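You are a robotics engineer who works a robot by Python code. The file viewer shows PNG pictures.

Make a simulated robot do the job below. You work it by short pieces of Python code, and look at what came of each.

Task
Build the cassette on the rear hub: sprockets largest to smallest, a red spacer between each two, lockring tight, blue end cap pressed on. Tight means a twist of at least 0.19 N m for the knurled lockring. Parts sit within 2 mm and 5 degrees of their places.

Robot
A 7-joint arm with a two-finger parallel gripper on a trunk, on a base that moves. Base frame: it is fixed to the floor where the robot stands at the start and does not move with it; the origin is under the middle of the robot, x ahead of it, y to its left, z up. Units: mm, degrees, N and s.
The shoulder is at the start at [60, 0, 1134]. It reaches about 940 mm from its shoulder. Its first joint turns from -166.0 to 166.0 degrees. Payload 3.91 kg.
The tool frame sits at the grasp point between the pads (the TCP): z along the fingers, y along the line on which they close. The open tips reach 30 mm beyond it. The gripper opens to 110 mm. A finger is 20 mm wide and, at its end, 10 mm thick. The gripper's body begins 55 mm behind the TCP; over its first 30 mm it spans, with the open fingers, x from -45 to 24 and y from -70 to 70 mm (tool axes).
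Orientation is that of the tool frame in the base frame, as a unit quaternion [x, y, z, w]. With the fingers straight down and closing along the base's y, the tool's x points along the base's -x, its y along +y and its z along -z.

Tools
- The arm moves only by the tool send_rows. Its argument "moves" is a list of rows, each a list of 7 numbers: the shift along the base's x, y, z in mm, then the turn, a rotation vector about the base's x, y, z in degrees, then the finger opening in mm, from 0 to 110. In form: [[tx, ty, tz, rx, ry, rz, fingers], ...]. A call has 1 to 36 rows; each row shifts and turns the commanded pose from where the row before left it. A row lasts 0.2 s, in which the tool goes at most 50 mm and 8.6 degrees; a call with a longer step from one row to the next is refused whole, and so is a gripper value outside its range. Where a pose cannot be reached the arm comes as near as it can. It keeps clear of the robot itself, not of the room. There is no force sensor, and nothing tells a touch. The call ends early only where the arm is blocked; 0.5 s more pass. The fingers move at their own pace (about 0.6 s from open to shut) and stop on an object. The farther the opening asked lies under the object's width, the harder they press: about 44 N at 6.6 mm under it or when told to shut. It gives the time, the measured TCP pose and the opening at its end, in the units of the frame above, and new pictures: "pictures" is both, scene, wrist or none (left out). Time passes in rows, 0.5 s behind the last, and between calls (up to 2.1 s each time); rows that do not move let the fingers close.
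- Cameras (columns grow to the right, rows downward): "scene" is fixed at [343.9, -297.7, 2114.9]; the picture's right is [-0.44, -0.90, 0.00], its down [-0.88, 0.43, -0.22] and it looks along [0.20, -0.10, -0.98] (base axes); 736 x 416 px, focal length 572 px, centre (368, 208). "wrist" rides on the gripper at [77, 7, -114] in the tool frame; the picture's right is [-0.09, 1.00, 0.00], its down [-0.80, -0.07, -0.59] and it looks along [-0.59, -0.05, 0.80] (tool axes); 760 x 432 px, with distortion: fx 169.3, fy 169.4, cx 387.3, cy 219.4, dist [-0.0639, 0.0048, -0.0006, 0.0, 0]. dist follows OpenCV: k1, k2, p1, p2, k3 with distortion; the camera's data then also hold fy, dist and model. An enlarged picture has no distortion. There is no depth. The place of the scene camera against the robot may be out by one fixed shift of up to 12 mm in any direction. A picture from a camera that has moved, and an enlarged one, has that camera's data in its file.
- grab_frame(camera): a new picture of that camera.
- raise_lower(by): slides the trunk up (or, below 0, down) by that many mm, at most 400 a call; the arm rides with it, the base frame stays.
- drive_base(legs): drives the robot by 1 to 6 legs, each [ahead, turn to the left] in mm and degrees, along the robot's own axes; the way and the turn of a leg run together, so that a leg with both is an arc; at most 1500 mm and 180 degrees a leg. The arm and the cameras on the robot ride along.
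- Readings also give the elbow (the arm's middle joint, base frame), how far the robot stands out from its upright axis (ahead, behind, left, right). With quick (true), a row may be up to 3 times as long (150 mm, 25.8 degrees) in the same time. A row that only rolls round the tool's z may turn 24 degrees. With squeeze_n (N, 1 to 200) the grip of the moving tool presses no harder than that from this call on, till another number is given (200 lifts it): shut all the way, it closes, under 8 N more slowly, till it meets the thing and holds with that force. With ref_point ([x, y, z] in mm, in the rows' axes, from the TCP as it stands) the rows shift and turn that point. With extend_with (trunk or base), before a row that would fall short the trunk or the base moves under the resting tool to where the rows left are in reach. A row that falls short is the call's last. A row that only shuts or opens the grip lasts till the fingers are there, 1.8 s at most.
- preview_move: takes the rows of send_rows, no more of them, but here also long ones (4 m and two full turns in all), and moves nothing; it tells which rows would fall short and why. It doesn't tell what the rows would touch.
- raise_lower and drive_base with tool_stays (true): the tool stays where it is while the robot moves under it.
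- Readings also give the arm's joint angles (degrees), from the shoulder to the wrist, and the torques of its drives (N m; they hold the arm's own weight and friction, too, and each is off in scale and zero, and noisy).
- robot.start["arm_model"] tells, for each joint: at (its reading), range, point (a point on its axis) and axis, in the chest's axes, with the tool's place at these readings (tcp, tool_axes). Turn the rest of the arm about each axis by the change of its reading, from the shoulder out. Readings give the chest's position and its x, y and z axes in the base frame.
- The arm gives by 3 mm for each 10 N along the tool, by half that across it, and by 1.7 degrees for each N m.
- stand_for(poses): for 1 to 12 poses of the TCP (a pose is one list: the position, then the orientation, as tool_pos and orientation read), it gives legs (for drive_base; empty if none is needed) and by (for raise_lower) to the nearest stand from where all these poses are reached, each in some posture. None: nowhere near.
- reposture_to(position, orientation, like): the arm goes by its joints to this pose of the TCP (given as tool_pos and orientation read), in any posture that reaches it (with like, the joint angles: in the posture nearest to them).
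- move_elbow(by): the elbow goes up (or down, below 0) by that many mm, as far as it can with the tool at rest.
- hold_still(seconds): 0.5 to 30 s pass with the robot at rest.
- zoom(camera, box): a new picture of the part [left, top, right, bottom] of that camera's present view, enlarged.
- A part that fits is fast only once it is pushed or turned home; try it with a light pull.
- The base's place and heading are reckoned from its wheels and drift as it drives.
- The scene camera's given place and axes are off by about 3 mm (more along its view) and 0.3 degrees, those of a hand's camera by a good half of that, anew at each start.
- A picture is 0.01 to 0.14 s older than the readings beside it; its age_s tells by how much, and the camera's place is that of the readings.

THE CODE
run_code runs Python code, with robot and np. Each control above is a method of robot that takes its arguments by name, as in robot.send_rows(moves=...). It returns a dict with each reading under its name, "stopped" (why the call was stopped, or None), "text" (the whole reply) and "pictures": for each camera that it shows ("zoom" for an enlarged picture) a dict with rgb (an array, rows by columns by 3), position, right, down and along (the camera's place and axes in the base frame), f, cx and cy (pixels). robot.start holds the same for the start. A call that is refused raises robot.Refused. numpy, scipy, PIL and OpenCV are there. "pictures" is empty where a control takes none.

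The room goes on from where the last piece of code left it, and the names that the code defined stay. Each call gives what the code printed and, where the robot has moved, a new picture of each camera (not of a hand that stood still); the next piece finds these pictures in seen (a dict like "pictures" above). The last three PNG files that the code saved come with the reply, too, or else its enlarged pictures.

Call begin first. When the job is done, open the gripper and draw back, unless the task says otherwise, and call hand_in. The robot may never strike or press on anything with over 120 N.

Request:
begin()

```text
The code runs in /workdir/runs/start0.
time: 0.0
tool_pos: [80.8, -308.9, 1325.1]
orientation: [0.0, 1.0, 0.0, 0.0]
grip_width: 110.1
joint angles: [11.6, -25.4, -50.7, 105.6, -19.4, 91.1, -59.8]
joint torques: [0.25, 2.34, 4.02, -7.9, -0.08, -0.08, 0.03]
elbow: [-85.1, 2.9, 1486.8]
trunk travel left (down, up): [-579.0, 31.0]
robot x, y, heading: [-1.5, -1.3, -0.0]
stands out: [250.0, 250.0, 258.0, 378.0]
chest position: [1.0, -0.2, 1133.6]
chest axes: [[1.0, 0.0, 0.0], [0.0, 1.0, 0.0], [0.0, 0.0, 1.0]]
at 0 s; pictures: scene, wrist
```

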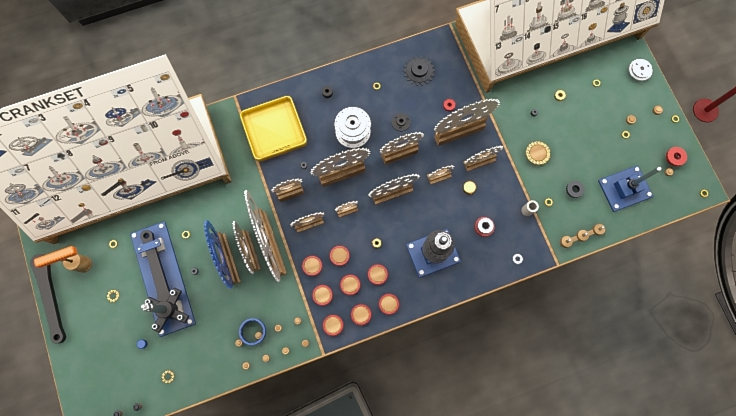

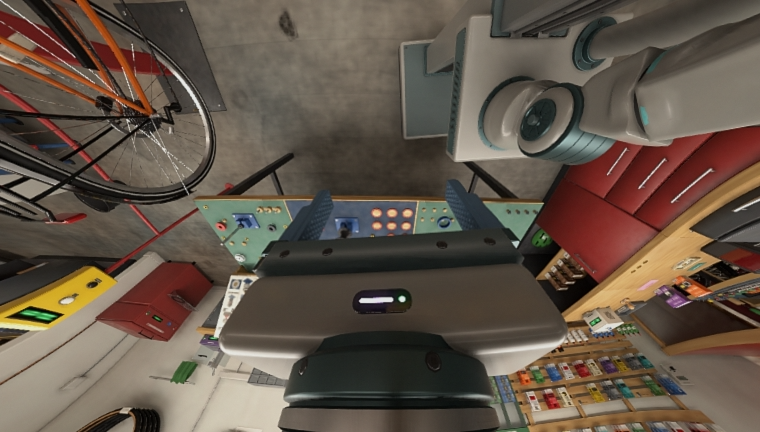

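```python
from PIL import Image
print({k:v for k,v in robot.start.items() if k not in ('pictures','text')})
for k,v in robot.start['pictures'].items(): print(k,{a:b for a,b in v.items() if a!='rgb'})
def sv(p,name):
    Image.fromarray(p['rgb']).save(name)
r=robot.zoom(camera='scene',box=[250,60,560,360]); sv(r['pictures']['zoom'],'a.png'); print({a:b for a,b in r['pictures']['zoom'].items() if a!='rgb'}, r['pictures']['zoom']['rgb'].shape)
r=robot.zoom(camera='scene',box=[390,180,550,290]); sv(r['pictures']['zoom'],'b.png')
r=robot.zoom(camera='scene',box=[260,90,520,240]); sv(r['pictures']['zoom'],'c.png')
```

```text
{'stopped': None, 'time': 0.0, 'tool_pos': [80.8, -308.9, 1325.1], 'orientation': [0.0, 1.0, 0.0, 0.0], 'grip_width': 110.1, 'joint angles': [11.6, -25.4, -50.7, 105.6, -19.4, 91.1, -59.8], 'joint torques': [0.25, 2.34, 4.02, -7.9, -0.08, -0.08, 0.03], 'elbow': [-85.1, 2.9, 1486.8], 'trunk travel left (down, up)': [-579.0, 31.0], 'robot x, y, heading': [-1.5, -1.3, -0.0], 'stands out': [250.0, 250.0, 258.0, 378.0], 'chest position': [1.0, -0.2, 1133.6], 'chest axes': [[1.0, 0.0, 0.0], [0.0, 1.0, 0.0], [0.0, 0.0, 1.0]], 'arm_model': {'at': [11.64, -25.42, -50.7, 105.57, -19.4, 91.13, -59.85], 'range': [[-164.0, 164.0], [-84.0, 118.0], [-147.0, 147.0], [2.0, 147.0], [-164.0, 164.0], [-115.0, 115.0], [-172.0, 172.0]], 'point': [[60.0, 0.0, -159.9], [60.0, 0.0, 0.1], [12.1, 9.9, 103.0], [-84.4, -0.1, 353.6], [-39.4, -102.6, 391.4], [80.1, -308.4, 396.0], [80.1, -308.4, 326.0]], 'axis': [[0.0, 0.0, -1.0], [0.2018, 0.9794, 0.0], [-0.4204, 0.0866, 0.9032], [0.8124, 0.4793, 0.3321], [0.5022, -0.8646, 0.0195], [0.8647, 0.5023, 0.0], [-0.0001, 0.0002, -1.0]], 'slides': [False, False, False, False, False, False, False], 'tcp': [80.1, -308.3, 191.0], 'tool_axes': [[-1.0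, 0.0001, 0.0001], [0.0001, 1.0, 0.0002], [-0.0001, 0.0002, -1.0]]}}
scene {'position': array([ 343.9, -297.7, 2114.9]), 'right': array([-0.4378, -0.8991,  0.    ]), 'down': array([-0.8768,  0.427 , -0.2209]), 'along': array([ 0.1986, -0.0967, -0.9753]), 'f': 571.5, 'cx': 368.0, 'cy': 208.0, 'age_s': 0.097}
wrist {'position': array([   2.5, -300.9, 1438.9]), 'right': array([ 8.87e-02,  9.96e-01, -4.00e-04]), 'down': array([ 0.8004, -0.071 ,  0.5954]), 'along': array([ 0.593 , -0.0532, -0.8035]), 'f': 169.3, 'cx': 387.3, 'cy': 219.4, 'fy': 169.4, 'dist': array([-0.0639,  0.0048, -0.0006,  0.    ,  0.    ]), 'model': 'radial', 'age_s': 0.034}
{'position': array([ 343.9, -297.7, 2114.9]), 'right': array([-0.4378, -0.8991,  0.    ]), 'down': array([-0.8768,  0.427 , -0.2209]), 'along': array([ 0.1986, -0.0967, -0.9753]), 'f': 792.4, 'cx': 316.7, 'cy': 205.2, 'age_s': 0.097} (416, 736, 3)
at 0 s; pictures: a.png, b.png, c.png
```

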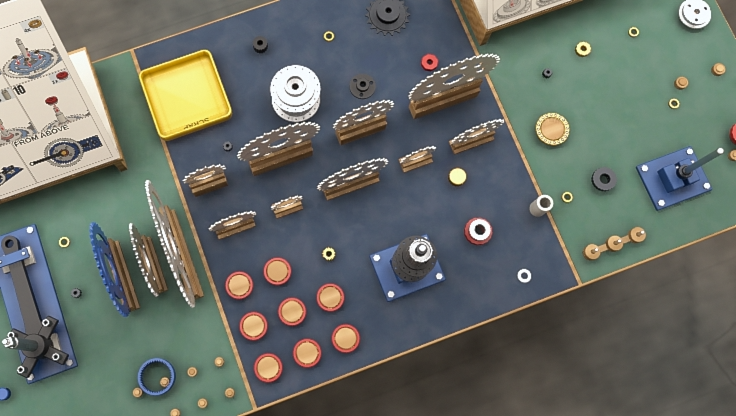

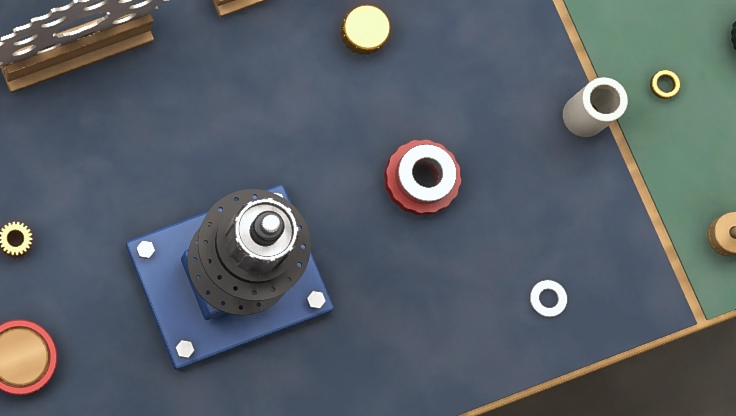

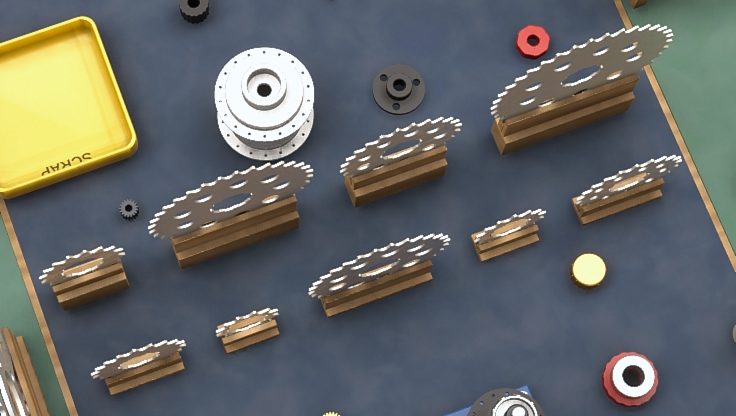

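```python
def Z(box,name,cam='scene'):
    r=robot.zoom(camera=cam,box=box); p=r['pictures']['zoom']; sv(p,name); return p
p1=Z([20,180,330,416],'a.png')
p2=Z([490,30,736,280],'b.png')
p3=Z([0,40,250,240],'c.png')
```

```text
at 0 s; pictures: a.png, b.png, c.png
```

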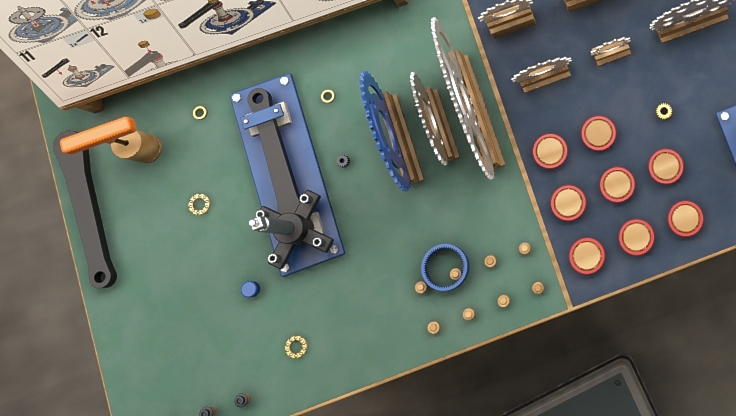

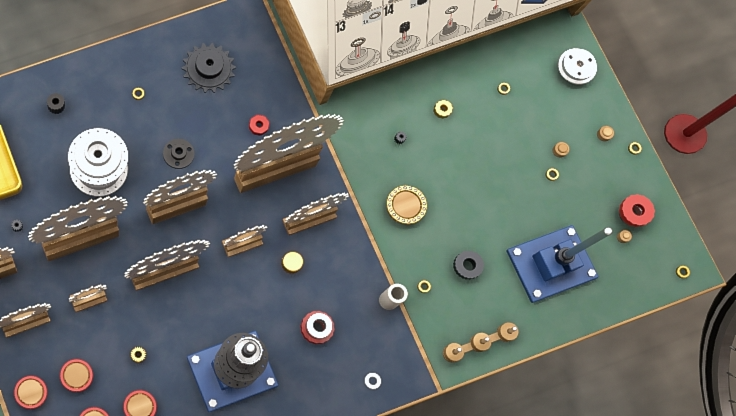

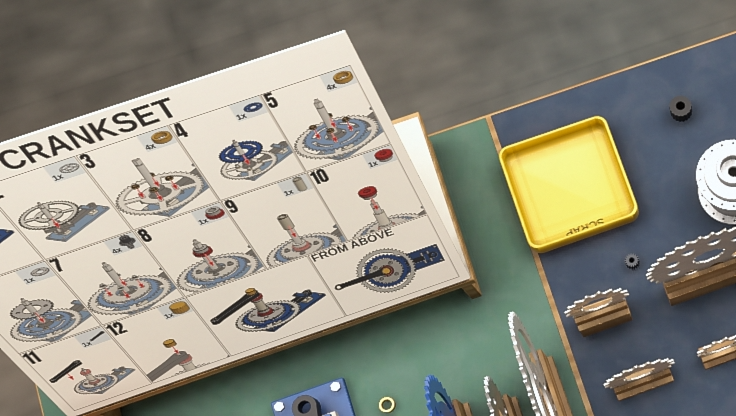

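```python
p4=Z([400,215,480,285],'a.png')
p5=Z([455,175,555,275],'b.png')
p6=Z([290,230,410,345],'c.png')
```

```text
at 0 s; pictures: a.png, b.png, c.png
```

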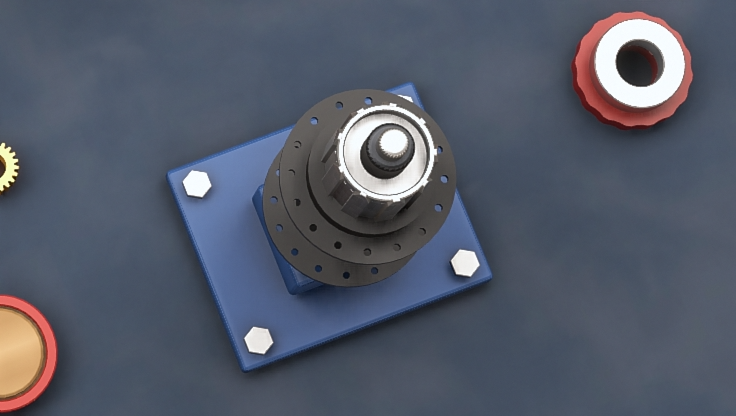

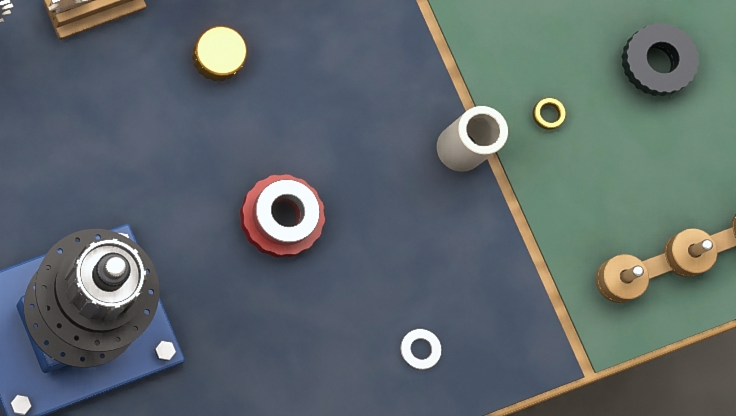

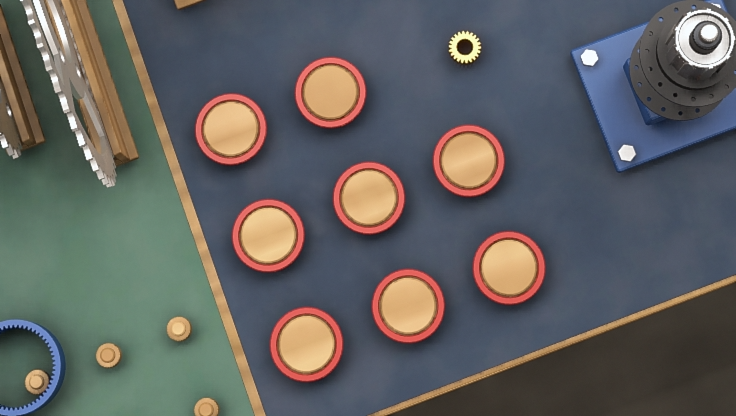

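```python
p4=Z([520,135,620,205],'a.png')
p5=Z([455,0,680,90],'b.png')
p6=Z([95,300,205,390],'c.png')
```

```text
at 0 s; pictures: a.png, b.png, c.png
```

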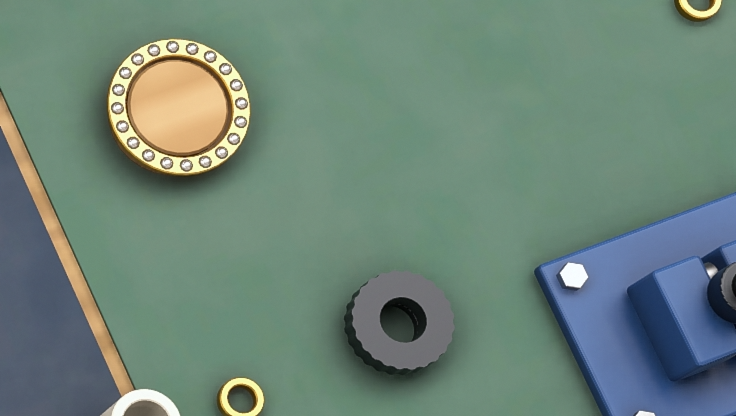

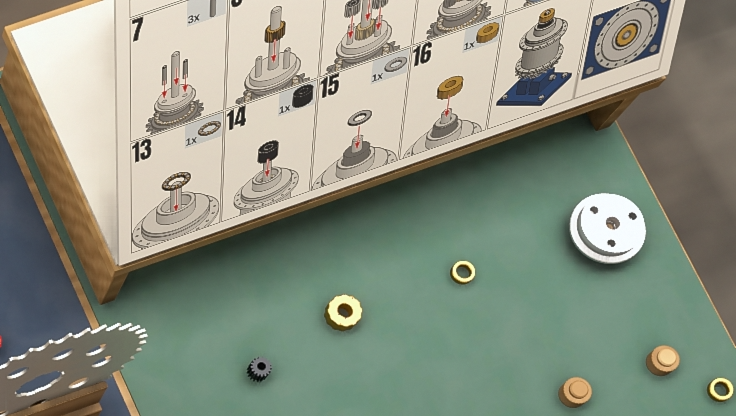

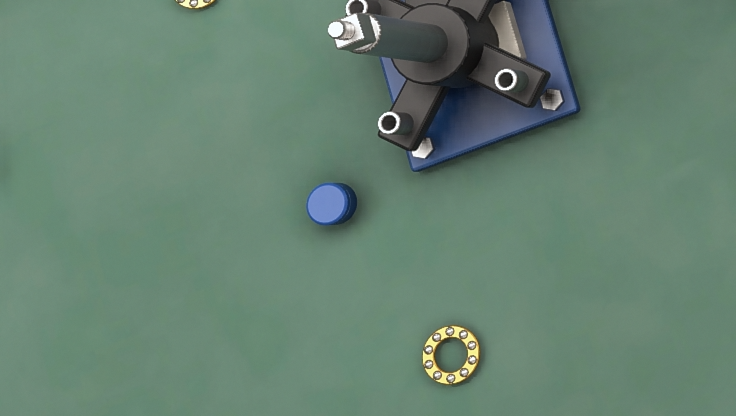

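```python
p4=Z([610,100,730,215],'a.png')
p5=Z([310,45,470,145],'b.png')
p6=Z([60,90,230,230],'c.png')
```

```text
at 0 s; pictures: a.png, b.png, c.png
```

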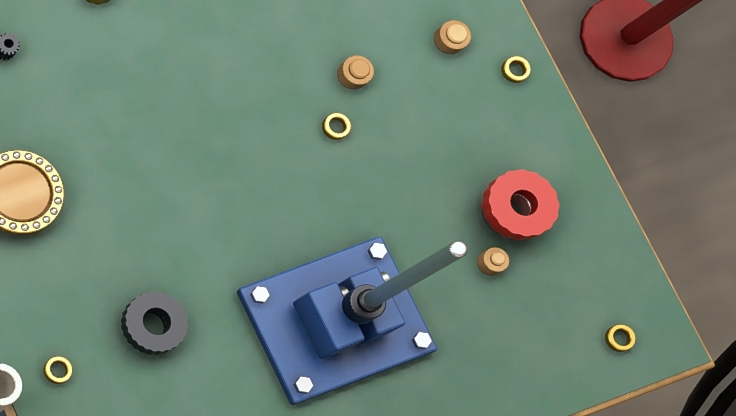

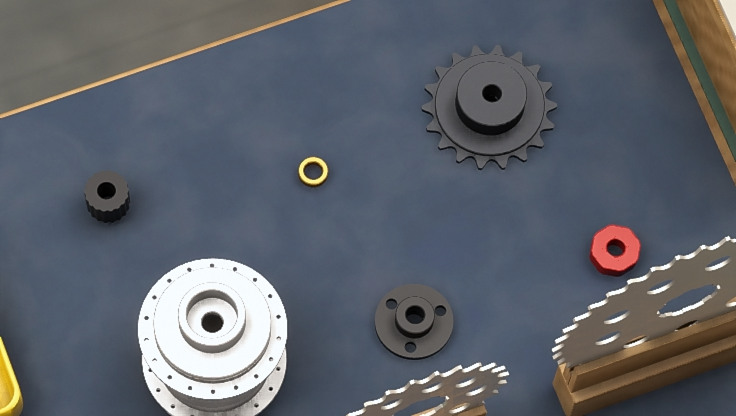

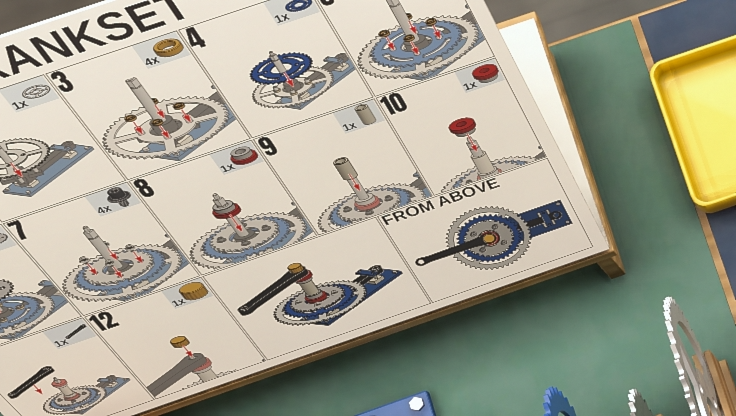

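```python
import cv2
from scipy.spatial.transform import Rotation as R
from scipy.optimize import least_squares
np.set_printoptions(precision=2,suppress=True,linewidth=160)
def ray(p,u,v):
    if 'dist' in p and p['dist'] is not None and np.any(p['dist']):
        K=np.array([[p['f'],0,p['cx']],[0,p.get('fy',p['f']),p['cy']],[0,0,1.]])
        x,y=cv2.undistortPointsIter(np.array([[[u,v]]],float),K,np.array(p['dist'],float),None,None,(3,100,1e-9))[0,0]
    else:
        x=(u-p['cx'])/p['f']; y=(v-p['cy'])/p['f']
    d=p['along']+x*p['right']+y*p['down']
    return np.array(p['position'],float),d/np.linalg.norm(d)
def onz(p,u,v,z):
    o,d=ray(p,u,v); return o+d*(z-o[2])/d[2]
def onplane(p,u,v,p0,n):
    o,d=ray(p,u,v); return o+d*np.dot(np.array(p0)-o,n)/np.dot(d,n)
def proj(p,P):
    P=np.atleast_2d(P)-p['position']
    z=P@p['along']; x=P@p['right']/z; y=P@p['down']/z
    if 'dist' in p and p['dist'] is not None and np.any(p['dist']):
        k1,k2,p1,p2,k3=p['dist']; r2=x*x+y*y; s=1+k1*r2+k2*r2*r2
        x,y=x*s+2*p1*x*y+p2*(r2+2*x*x), y*s+p1*(r2+2*y*y)+2*p2*x*y
    return np.c_[p['cx']+p['f']*x,p['cy']+p.get('fy',p['f'])*y]
def tri(rays):
    A=np.zeros((3,3));b=np.zeros(3)
    for o,d in rays:
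        M=np.eye(3)-np.outer(d,d);A+=M;b+=M@o
    P=np.linalg.solve(A,b)
    return P,[float(np.linalg.norm(np.cross(P-o,d))) for o,d in rays]
S0=robot.start['pictures']['scene'];W0=robot.start['pictures']['wrist']
pw=Z([300,190,420,245],'a.png','wrist')
print({a:b for a,b in pw.items() if a!='rgb'})
print(tri([ray(S0,388.5,304),ray(W0,376.5,213)]))
print(tri([ray(S0,333,325),ray(W0,408,213)]))
```

```text
{'position': array([   2.5, -300.9, 1438.9]), 'right': array([ 0.09,  1.  , -0.  ]), 'down': array([ 0.8 , -0.07,  0.6 ]), 'along': array([ 0.59, -0.05, -0.8 ]), 'f': 1056.3, 'cx': 555.2, 'cy': 228.9, 'age_s': 0.034}
(array([ 386.99, -373.79,  869.62]), [5.74251083174055, 5.742510831740517])
(array([ 400.4 , -246.5 ,  865.62]), [4.851407694380652, 4.851407694380665])
at 0 s; pictures: a.png
```

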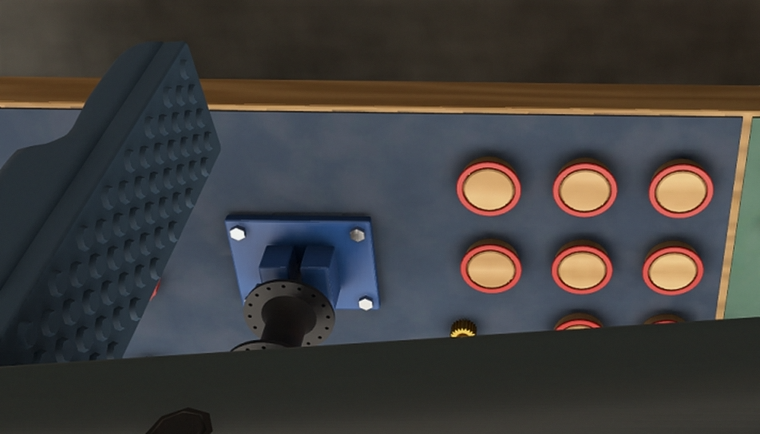

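```python
zt=850
for n,(u,v,z) in dict(hubplate=(434,255,zt+5),hubtop=(443,239,zt+150),lock=(575,189,zt+15),cap=(141,343,zt+15),
  fl=(324,358,zt),fr=(557,266,zt),bl=(236,97,zt),br=(452,23,zt),tR=(730,199,zt),tL=(63,416,zt),
  sA1=(289,192,zt+15),sA2=(343,173,zt+15),sA3=(402,154,zt+15),sA4=(460,133,zt+15),
  sB1=(311,226,zt+10),sB2=(348,211,zt+10),sB3=(394,194,zt+10),sB4=(441,177,zt+10),sB5=(482,162,zt+10),
  p1=(312,265,zt+15),p2=(339,255,zt+15),p3=(322,295,zt+15),p4=(349,284,zt+15),p5=(377,274,zt+15),p6=(333,325,zt+15),p7=(361,314,zt+15),p8=(388,304,zt+15),
  redcup=(485,226,zt+15),tube=(528,210,zt+15),gold=(470,187,zt+10),gear=(376,243,zt+5),washer=(517,259,zt),hubshell=(353,130,zt+20)).items():
    print(n,onz(S0,u,v,z))
```

```text
hubplate [ 440.2  -507.48  855.  ]
hubtop [ 449.58 -513.99 1000.  ]
lock [ 433.23 -861.41  865.  ]
cap [545.08 141.8  865.  ]
fl [ 346.56 -194.14  850.  ]
fr [ 299.31 -742.32  850.  ]
bl [ 981.53 -259.67  850.  ]
br [ 929.02 -811.44  850.  ]
tR [  259.42 -1173.57   850.  ]
tL [479.45 347.56 850.  ]
sA1 [ 709.75 -277.54  865.  ]
sA2 [ 696.67 -406.24  865.  ]
sA3 [ 678.37 -547.22  865.  ]
sA4 [ 665.11 -690.61  865.  ]
sB1 [ 618.13 -289.49  860.  ]
sB2 [ 612.91 -378.66  860.  ]
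sB3 [ 602.88 -489.27  860.  ]
sB4 [ 591.72 -603.45  860.  ]
sB5 [ 582.22 -704.52  860.  ]
p1 [ 536.96 -255.1   865.  ]
p2 [ 530.99 -317.78  865.  ]
p3 [ 468.23 -247.31  865.  ]
p4 [ 464.02 -310.17  865.  ]
p5 [ 456.86 -374.56  865.  ]
p6 [ 400.13 -241.63  865.  ]
p7 [ 394.74 -305.68  865.  ]
p8 [ 388.34 -367.38  865.  ]
redcup [ 447.42 -637.86  865.  ]
tube [ 437.33 -741.95  865.  ]
gold [ 542.   -651.73  860.  ]
gear [ 520.72 -403.63  855.  ]
washer [ 351.8  -670.18  850.  ]
hubshell [ 778.24 -470.75  870.  ]
at 0 s; pictures: none, as the robot has not moved
```

```python
p4=Z([425,90,510,150],'a.png')
p5=Z([300,140,400,200],'b.png')
p6=Z([260,165,380,240],'c.png')
```

```text
at 0 s; pictures: a.png, b.png, c.png
```

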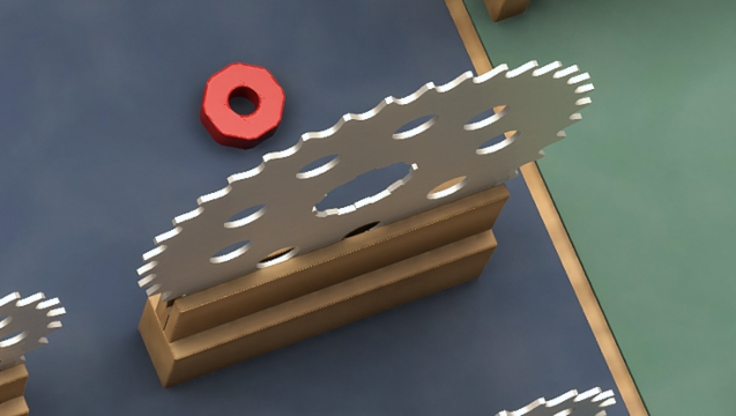

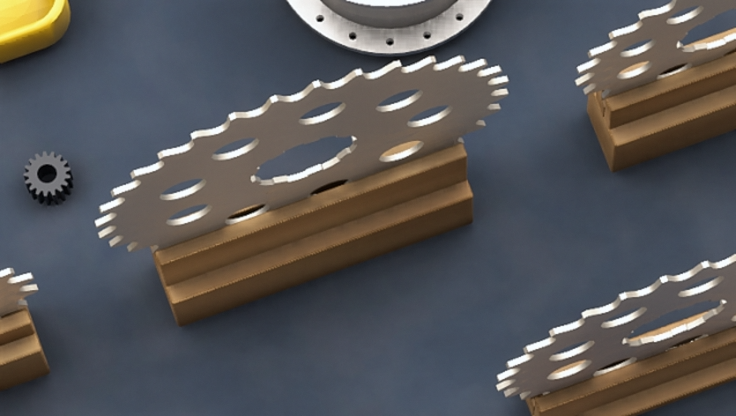

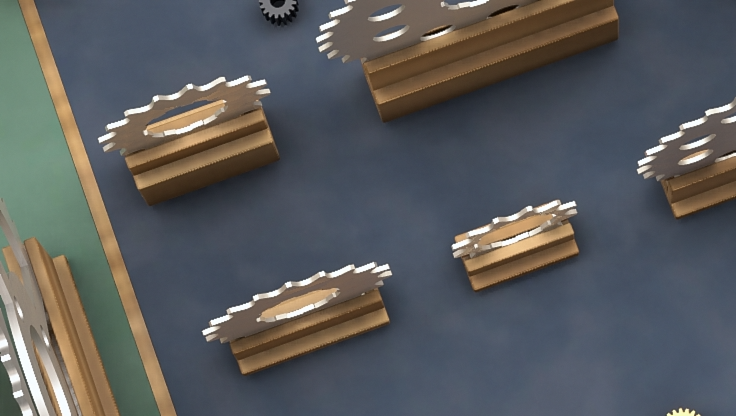

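```python
for n,(u,v,z) in dict(legL=(292,155,0),legR=(468,163,0),plate1=(226,108,0),plate2=(186,0,0),plate3=(150,120,0),wheelbottom=(213,140,0),base1=(402,41,150),base2=(403,139,150),base1b=(402,41,300),trunk=(450,160,1000)).items():
    print(n,onz(W0,u,v,z))
p=Z([230,0,560,215],'a.png','wrist')
p=Z([0,0,300,260],'b.png','wrist')
```

```text
legL [  319.33 -1138.4     -0.  ]
legR [523.1  351.45   0.  ]
plate1 [  -87.78 -1520.31     0.  ]
plate2 [ -668.86 -1453.59     0.  ]
plate3 [ -126.16 -2263.4      0.  ]
wheelbottom [  110.92 -1779.98     0.  ]
base1 [-265.63 -195.69  150.  ]
base2 [ 257.85 -212.57  150.  ]
base1b [-234.42 -207.94  300.  ]
trunk [ 149.92 -150.92 1000.  ]
at 0 s; pictures: a.png, b.png
```

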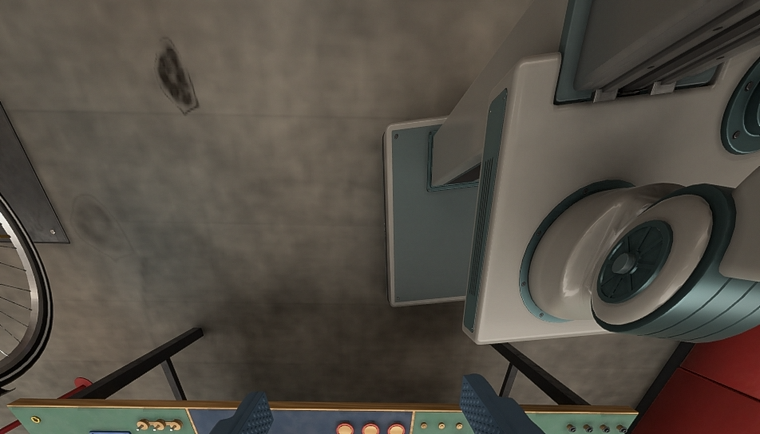

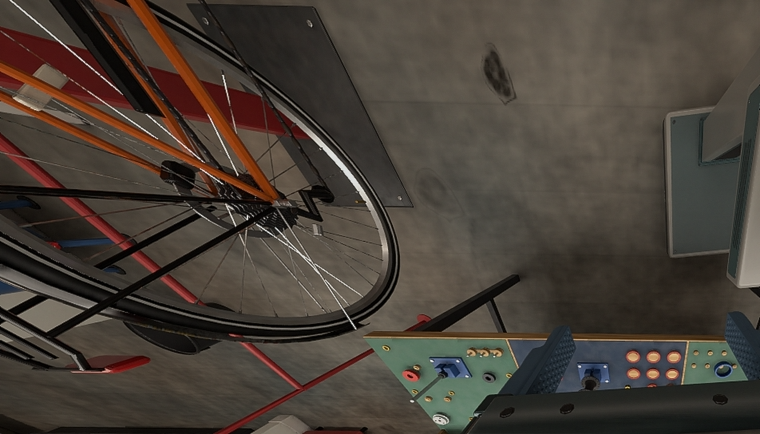

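```python
p=Z([440,40,760,300],'a.png','wrist')
pa=Z([230,0,560,215],'b.png','wrist')
print(onz(pa,680,345,0),onz(pa,636,412,0))
```

```text
[ 599.66 1262.31    0.  ] [ 991.17 1231.46    0.  ]
at 0 s; pictures: a.png, b.png
```

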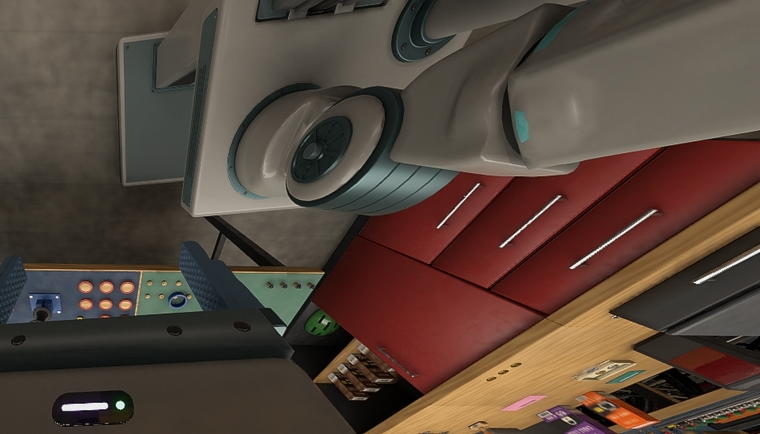

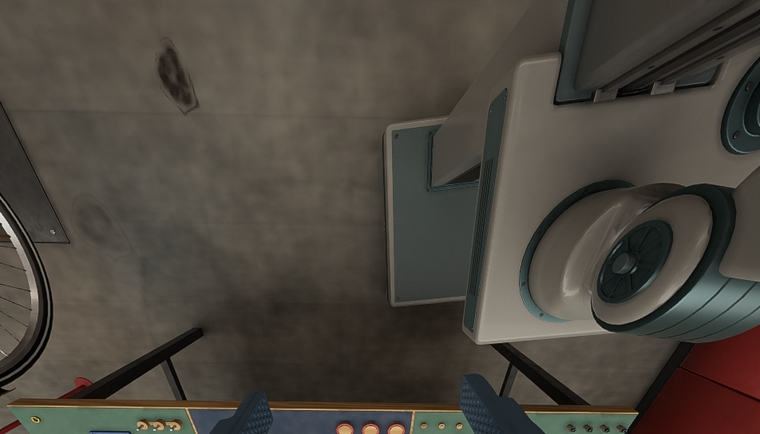

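```python
AM=robot.start['arm_model']
AT=np.array(AM['at']);PT=np.array(AM['point']);AX=np.array(AM['axis']);AX/=np.linalg.norm(AX,axis=1)[:,None]
RG=np.array(AM['range']);TCP0=np.array(AM['tcp']);R0=R.from_matrix(np.array(AM['tool_axes']).T).as_matrix()
def rotm(a,t):
    K=np.array([[0,-a[2],a[1]],[a[2],0,-a[0]],[-a[1],a[0],0]]);return np.eye(3)+np.sin(t)*K+(1-np.cos(t))*K@K
def fk(q,full=False):
    M=np.eye(3);t=np.zeros(3);pts=[];axs=[]
    for i in range(7):
        pts.append(M@PT[i]+t);axs.append(M@AX[i])
        Ri=rotm(AX[i],np.radians(q[i]-AT[i]))
        t=t+M@(PT[i]-Ri@PT[i]);M=M@Ri
    if full: return M@TCP0+t,M@R0,np.array(pts),np.array(axs)
    return M@TCP0+t,M@R0
def ik(p,Rm,q0,iters=120,center=0.03):
    q=np.array(q0,float);mid=RG.mean(1);half=(RG[:,1]-RG[:,0])/2
    for it in range(iters):
        t,M,pts,axs=fk(q,True)
        e=np.r_[(p-t)/300,R.from_matrix(Rm@M.T).as_rotvec()]
        J=np.vstack([np.cross(axs,t-pts).T/300,axs.T])
        Ji=J.T@np.linalg.inv(J@J.T+1e-3*np.eye(6))
        dq=Ji@e
        if it<iters-25:
            g=-center*((q-mid)/half)**5*5
            dq+=(np.eye(7)-Ji@J)@g
        m=np.abs(dq).max()
        if m>0.3:dq*=0.3/m
        q=np.clip(q+np.degrees(dq),RG[:,0],RG[:,1])
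    t,M=fk(q)
    return q,np.linalg.norm(p-t),np.degrees(np.linalg.norm(R.from_matrix(Rm@M.T).as_rotvec()))
t,M,pts,axs=fk(np.zeros(7),True);print(t,M,pts,axs,sep='\n')
def toolR(zdir,xdir):
    z=np.array(zdir,float);z/=np.linalg.norm(z);x=np.array(xdir,float);x-=z*(x@z);x/=np.linalg.norm(x)
    return np.c_[x,np.cross(z,x),z]
```

```text
[ 60.08   0.17 935.05]
[[ 1. -0. -0.]
 [ 0.  1.  0.]
 [ 0. -0.  1.]]
[[  60.      0.   -159.9 ]
 [  60.      0.      0.1 ]
 [  59.99    0.03  114.03]
 [  97.86    0.08  380.08]
 [  60.08    0.07  492.03]
 [  60.12    0.06  730.05]
 [  60.1     0.07  800.05]]
[[ 0.  0. -1.]
 [ 0.  1.  0.]
 [ 0. -0.  1.]
 [ 0.  1. -0.]
 [-0.  0.  1.]
 [ 0.  1. -0.]
 [-0.  0.  1.]]
at 0 s; pictures: none, as the robot has not moved
```

```python
def show(r):
    print({k:r[k] for k in ['stopped','time','tool_pos','orientation','grip_width','joint angles','elbow','robot x, y, heading','chest position'] if k in r})
r=robot.drive_base(legs=[[0,-90],[400,0],[0,85]]);show(r);print(r['text'])
```

```text
{'stopped': None, 'time': 9.9, 'tool_pos': [40.6, -709.2, 1324.1], 'orientation': [0.027, 1.0, -0.001, 0.0], 'grip_width': 110.1, 'joint angles': [11.7, -25.5, -50.6, 105.7, -19.4, 91.1, -59.8], 'elbow': [-109.7, -390.1, 1487.9], 'robot x, y, heading': [-21.3, -400.5, -3.1], 'chest position': [-23.1, -398.0, 1132.6]}
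time: 9.9
tool_pos: [40.6, -709.2, 1324.1]
orientation: [0.027, 1.0, -0.001, 0.0]
grip_width: 110.1
joint angles: [11.7, -25.5, -50.6, 105.7, -19.4, 91.1, -59.8]
joint torques: [0.69, 2.06, 3.95, -7.7, -0.08, 0.01, -0.01]
elbow: [-109.7, -390.1, 1487.9]
trunk travel left (down, up): [-579.0, 31.0]
robot x, y, heading: [-21.3, -400.5, -3.1]
stands out: [254.0, 255.0, 258.0, 378.0]
chest position: [-23.1, -398.0, 1132.6]
chest axes: [[0.9985, -0.0547, 0.0001], [0.0547, 0.9985, 0.0], [-0.0001, 0.0, 1.0]]
at 10 s; pictures: scene, wrist
```

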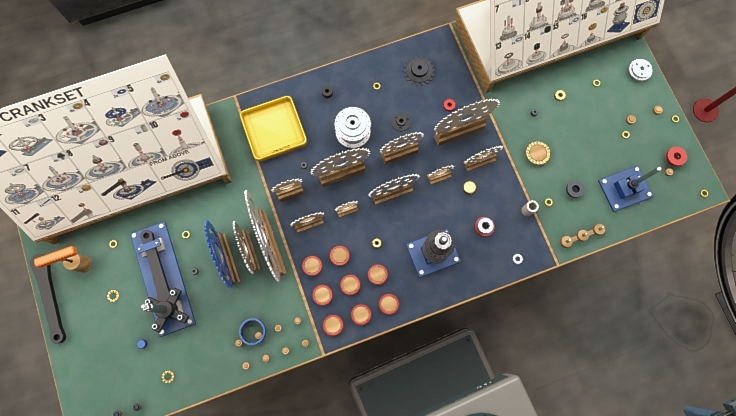

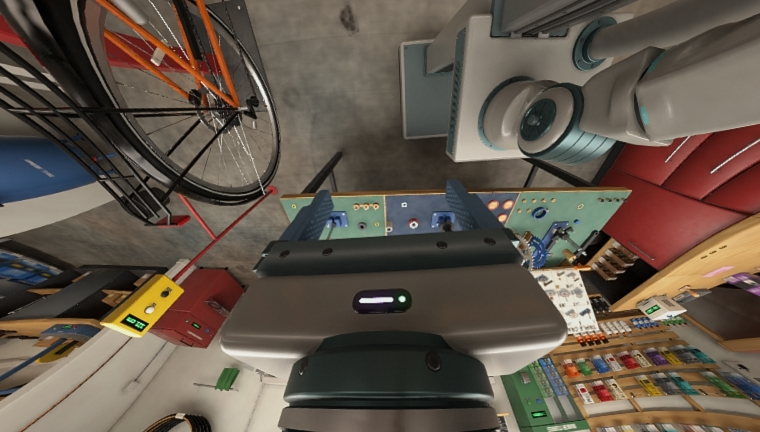

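```python
last=r
def cur():
    return np.array(last['tool_pos'],float),R.from_quat(last['orientation']).as_matrix()
def mkrows(p0,M0,p1,M1,g,step=40,ast=7,ease=False):
    rv=R.from_matrix(M1@M0.T).as_rotvec(degrees=True);d=np.array(p1,float)-p0
    n=max(1,int(np.ceil(max(np.linalg.norm(d)/step,np.linalg.norm(rv)/ast))))
    return [list(d/n)+list(rv/n)+[g] for i in range(n)]
G=110
def send(rows,**kw):
    global last
    for i in range(0,len(rows),36):
        last=robot.send_rows(moves=[[float(x) for x in row] for row in rows[i:i+36]],**kw)
        if last['stopped']:
            print('STOPPED',last['stopped']);break
    return last
def goto(p=None,M=None,g=None,step=40,ast=7,v=True,**kw):
    global G
    p0,M0=cur()
    if p is None:p=p0
    if M is None:M=M0
    if g is not None:G=g
    send(mkrows(p0,M0,p,M,G,step,ast),**kw)
    p1,M1=cur()
    if v:print('at',p1,'err',p1-p,'ang',R.from_matrix(M1@M.T).as_rotvec(degrees=True),'g',last['grip_width'],'q',last['joint angles'],'t',last['time'])
    return last
def prev(p,M):
    p0,M0=cur();r=robot.preview_move(moves=[[float(x) for x in row] for row in mkrows(p0,M0,p,M,G,120,20)]);print(r['text'])
def Rz(a):return R.from_euler('z',a,degrees=True).as_matrix()
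def Rv(ax,a):
    ax=np.array(ax,float);return R.from_rotvec(ax/np.linalg.norm(ax)*a,degrees=True).as_matrix()
DOWN=np.diag([-1.,1,-1])
TA=-4.9
M=Rz(TA)@DOWN
goto([300,-650,1250],M)
goto([490,-515,1130],M)
```

```text
at [ 298.8 -649.5 1250.8] err [-1.2  0.5  0.8] ang [ 0.23 -0.01  0.2 ] g 110.1 q [3.2, -4.5, -35.0, 109.6, -2.5, 74.2, -35.7] t 11.8
at [ 490.8 -514.  1131.1] err [0.8 1.  1.1] ang [ 0.12  0.11 -0.03] g 110.1 q [-7.6, 18.6, -22.5, 103.9, 8.2, 59.3, -16.3] t 13.7
at 14 s; pictures: scene, wrist
```

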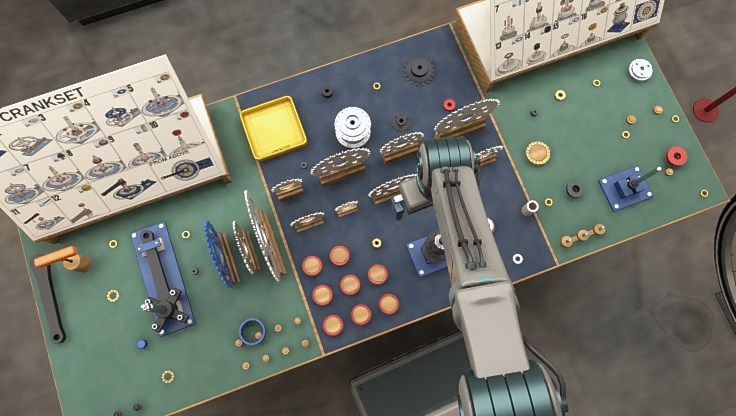

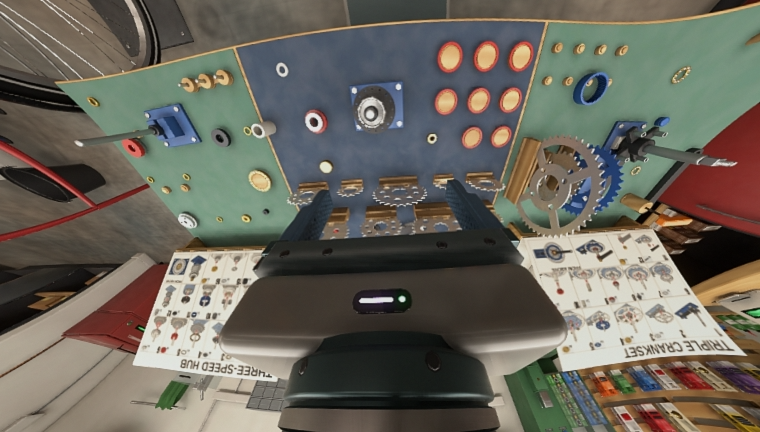

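```python
def ZP(P,half,name=None,cam='wrist',ref=None):
    # zoom centred on world point P, half-size in px
    ref=ref or robot.grab_frame(camera=cam)['pictures'][cam]
    u,v=proj(ref,P)[0];H,W=ref['rgb'].shape[:2]
    box=[max(0,u-half*W/H),max(0,v-half),min(W,u+half*W/H),min(H,v+half)]
    p=robot.zoom(camera=cam,box=[float(b) for b in box])['pictures']['zoom']
    if name:sv(p,name)
    return p
H1=Z([310,75,440,147],'a.png','wrist');print({a:b for a,b in H1.items() if a!='rgb'})
p=Z([130,245,300,385],None or 'b.png','wrist');Image.fromarray(p['rgb'][::-1,::-1]).save('b.png')
p=Z([520,230,750,370],'c.png','wrist');Image.fromarray(p['rgb'][::-1,::-1]).save('c.png')
```

```text
{'position': array([ 414.9, -500.9, 1244.7]), 'right': array([0.17, 0.99, 0.  ]), 'down': array([ 0.79, -0.14,  0.59]), 'along': array([ 0.58, -0.1 , -0.81]), 'f': 914.6, 'cx': 451.9, 'cy': 829.7, 'age_s': 0.037}
at 14 s; pictures: a.png, b.png, c.png
```

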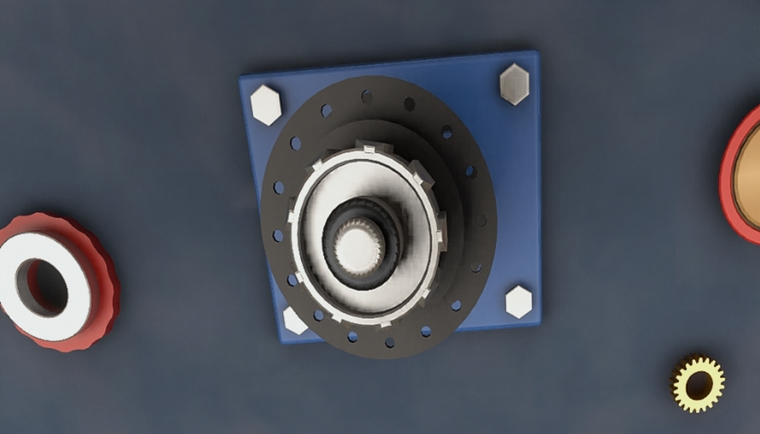

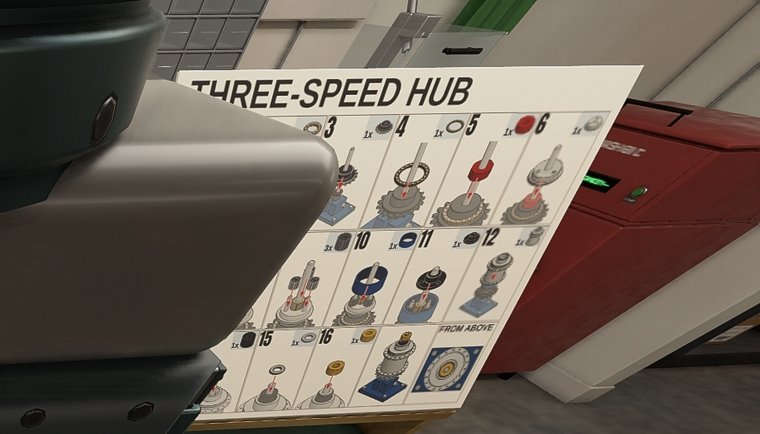

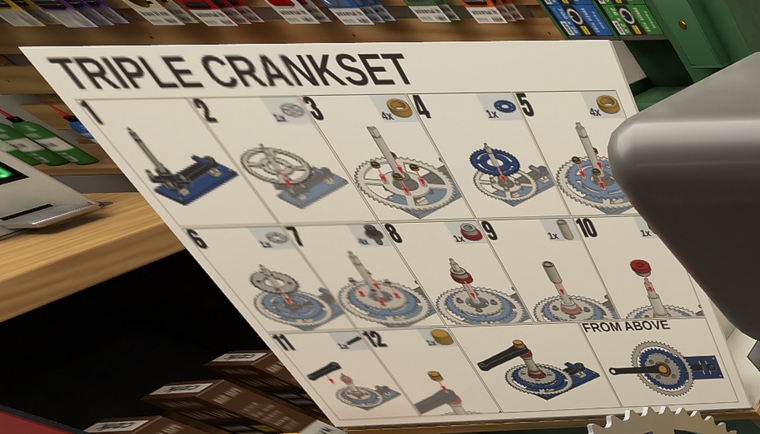

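```python
def ortho(p,C,ex,ey,half,res=0.1,name=None):
    # image with right=ex, up=ey about C
    if np.isscalar(half):half=(half,half)
    xs=np.arange(-half[0],half[0]+1e-6,res);ys=np.arange(half[1],-half[1]-1e-6,-res)
    X,Y=np.meshgrid(xs,ys);P=np.array(C,float)+X[...,None]*np.array(ex,float)+Y[...,None]*np.array(ey,float)
    uv=proj(p,P.reshape(-1,3)).reshape(X.shape+(2,)).astype(np.float32)
    im=cv2.remap(p['rgb'],uv[...,0]-0.5*0,uv[...,1]-0.5*0,cv2.INTER_CUBIC)
    if name:Image.fromarray(im).save(name)
    return im
goto([490,-400,1130],M)
# tool pointing to -y and 40 deg down, camera below
zt_=np.array([0,-np.cos(np.radians(40)),-np.sin(np.radians(40))])
M2=toolR(zt_,[0,0,-1])
prev([450,-400,1050],M2)
```

```text
at [ 488.2 -402.3 1128.9] err [-1.8 -2.3 -1.1] ang [ 0.    0.   -0.37] g 110.1 q [-18.8, 15.8, -18.5, 107.4, 5.7, 57.7, 0.1] t 14.8
every row is in reach
at 15 s; pictures: scene, wrist
```

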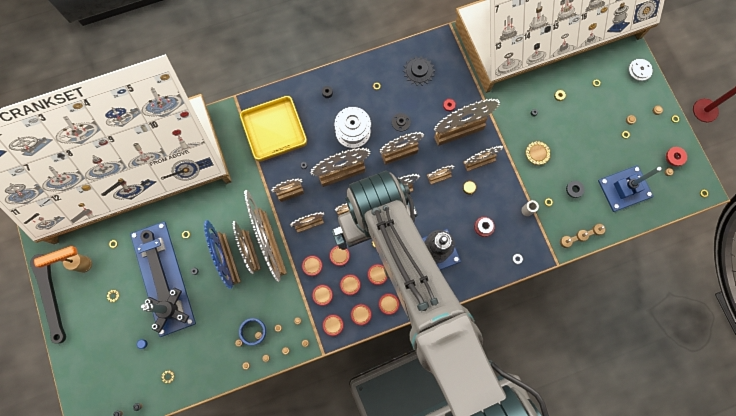

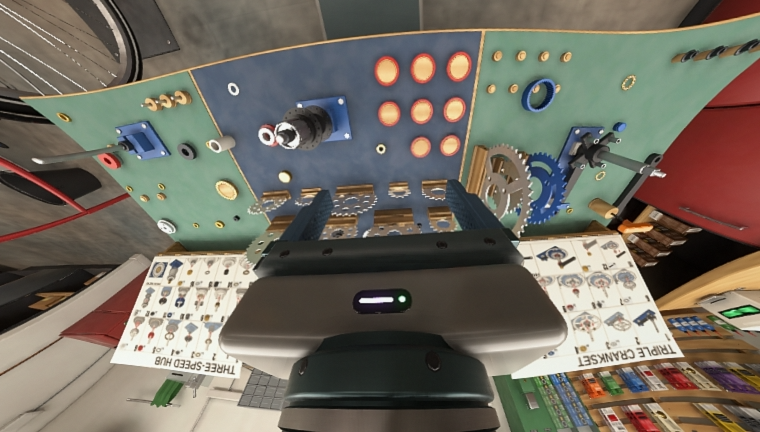

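```python
H2=Z([250,85,380,157],'a.png','wrist')
SH=Z([400,215,480,285],'b.png')
print(tri([ray(H1,358,248),ray(seen['wrist'],284,138)]))
```

```text
(array([ 427.1 , -522.47, 1020.5 ]), [0.5640884602021592, 0.5640884602020503])
at 15 s; pictures: a.png, b.png
```

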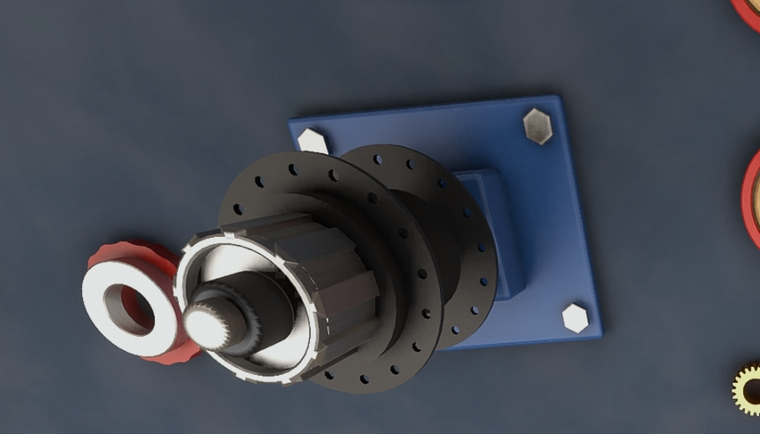

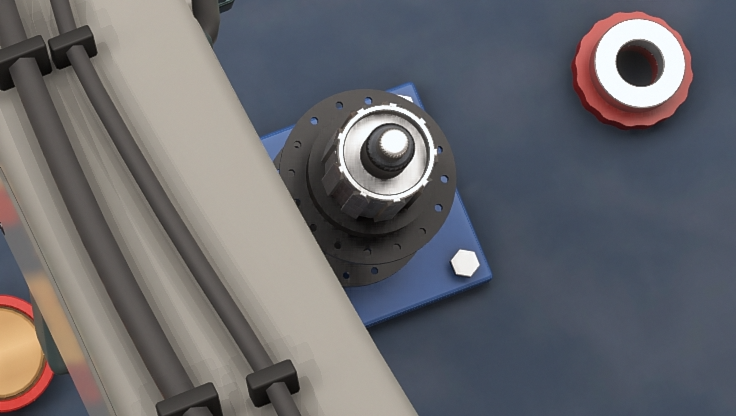

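```python
for a,b in [((358,248),(207,327)),((265,105),(313,142)),((514,85),(538,126)),((518,301),(575,318))]:
    print(tri([ray(H1,*a),ray(H2,*b)]))
zt_=np.array([0,-np.cos(np.radians(35)),-np.sin(np.radians(35))])
M2=toolR(zt_,[0,0,-1])
goto([430,-400,1120],M2)
goto([430,-450,1030],M2)
```

```text
(array([ 426.41, -521.36, 1032.  ]), [0.46682913597902626, 0.46682913597911263])
(array([ 390.54, -559.24,  857.79]), [0.03495665121820128, 0.03495665121823352])
(array([ 400.24, -477.33,  860.57]), [0.46849270565909334, 0.46849270565911166])
(array([ 461.33, -484.04,  861.49]), [0.5466932362914652, 0.5466932362915801])
at [ 430.9 -398.9 1119.4] err [ 0.9  1.1 -0.6] ang [-0.02 -0.15 -0.11] g 110.1 q [-61.0, 26.3, -41.9, 118.0, -38.3, 66.4, 130.0] t 18.3
at [ 431.9 -449.  1028.9] err [ 1.9  1.  -1.1] ang [ 0.13  0.14 -0.07] g 110.1 q [-54.2, 37.4, -41.4, 123.5, -40.1, 49.5, 135.6] t 19.3
at 19 s; pictures: scene, wrist
```

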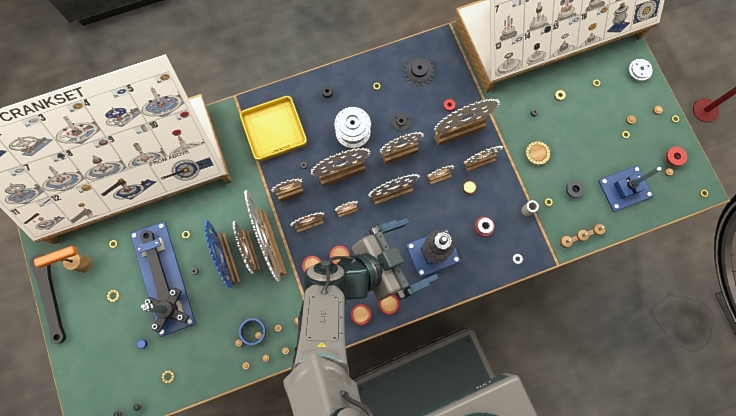

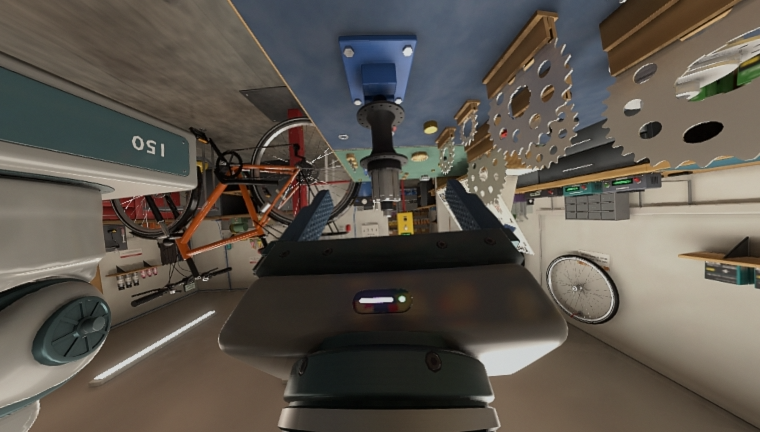

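```python
from PIL import ImageDraw
def grid(im,C2,half,res,step=5,name=None,lab=10):
    I=Image.fromarray(im).convert('RGB');d=ImageDraw.Draw(I,'RGBA')
    if np.isscalar(half):half=(half,half)
    for x in np.arange(np.ceil((C2[0]-half[0])/step)*step,C2[0]+half[0],step):
        u=(x-C2[0]+half[0])/res;d.line([(u,0),(u,I.size[1])],fill=(0,255,0,110 if x%lab==0 else 45))
        if x%lab==0:d.text((u+2,2),'%d'%x,fill=(255,255,0,255))
    for y in np.arange(np.ceil((C2[1]-half[1])/step)*step,C2[1]+half[1],step):
        v=(C2[1]+half[1]-y)/res;d.line([(0,v),(I.size[0],v)],fill=(0,255,0,110 if y%lab==0 else 45))
        if y%lab==0:d.text((2,v+1),'%d'%y,fill=(255,255,0,255))
    if name:I.save(name)
    return I
H3=Z([320,148,450,222],'a.png','wrist');print(H3['position'])
im=ortho(H3,[426.5,-521.5,995],[1,0,0],[0,0,1],(40,45),0.1)
im=(255*(im/255.)**0.6).astype(np.uint8)
grid(im,(426.5,995),(40,45),0.1,name='b.png');
```

```text
[ 437.7 -311.2 1032.4]
at 19 s; pictures: a.png, b.png
```

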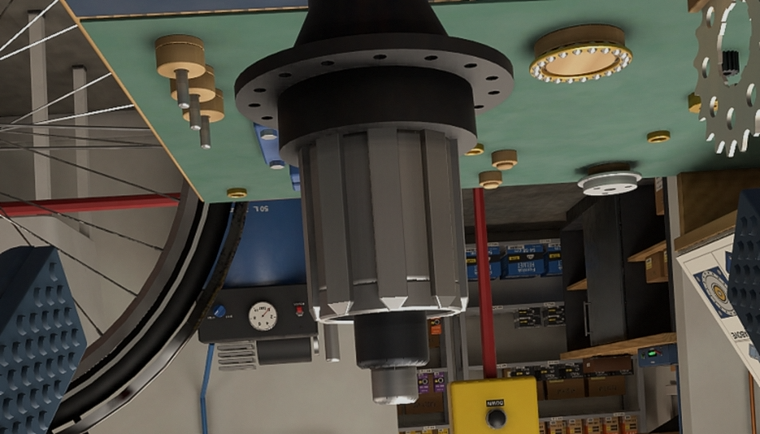

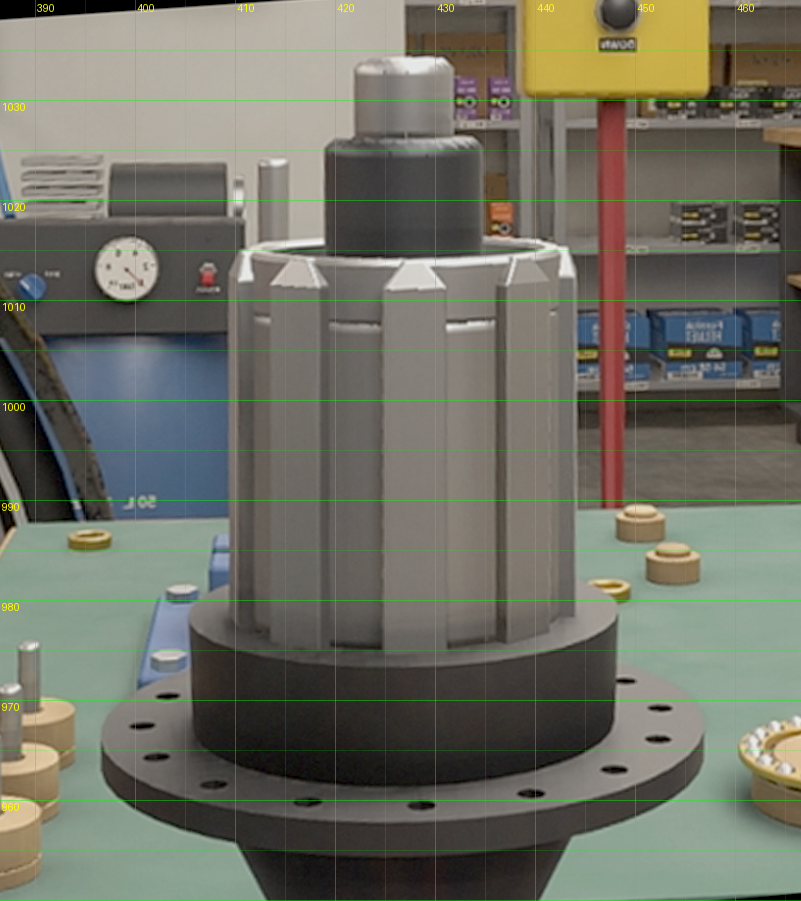

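```python
im=ortho(H1,[426.5,-521.5,1015],[1,0,0],[0,1,0],22,0.05)
grid(im,(426.5,-521.5),22,0.05,name='a.png');
P=onz(SH,388,152,1015);print(P)
im=ortho(SH,P,[1,0,0],[0,1,0],22,0.05)
grid(im,P[:2],22,0.05,name='b.png');
```

```text
[ 445.08 -510.28 1015.  ]
at 19 s; pictures: a.png, b.png
```

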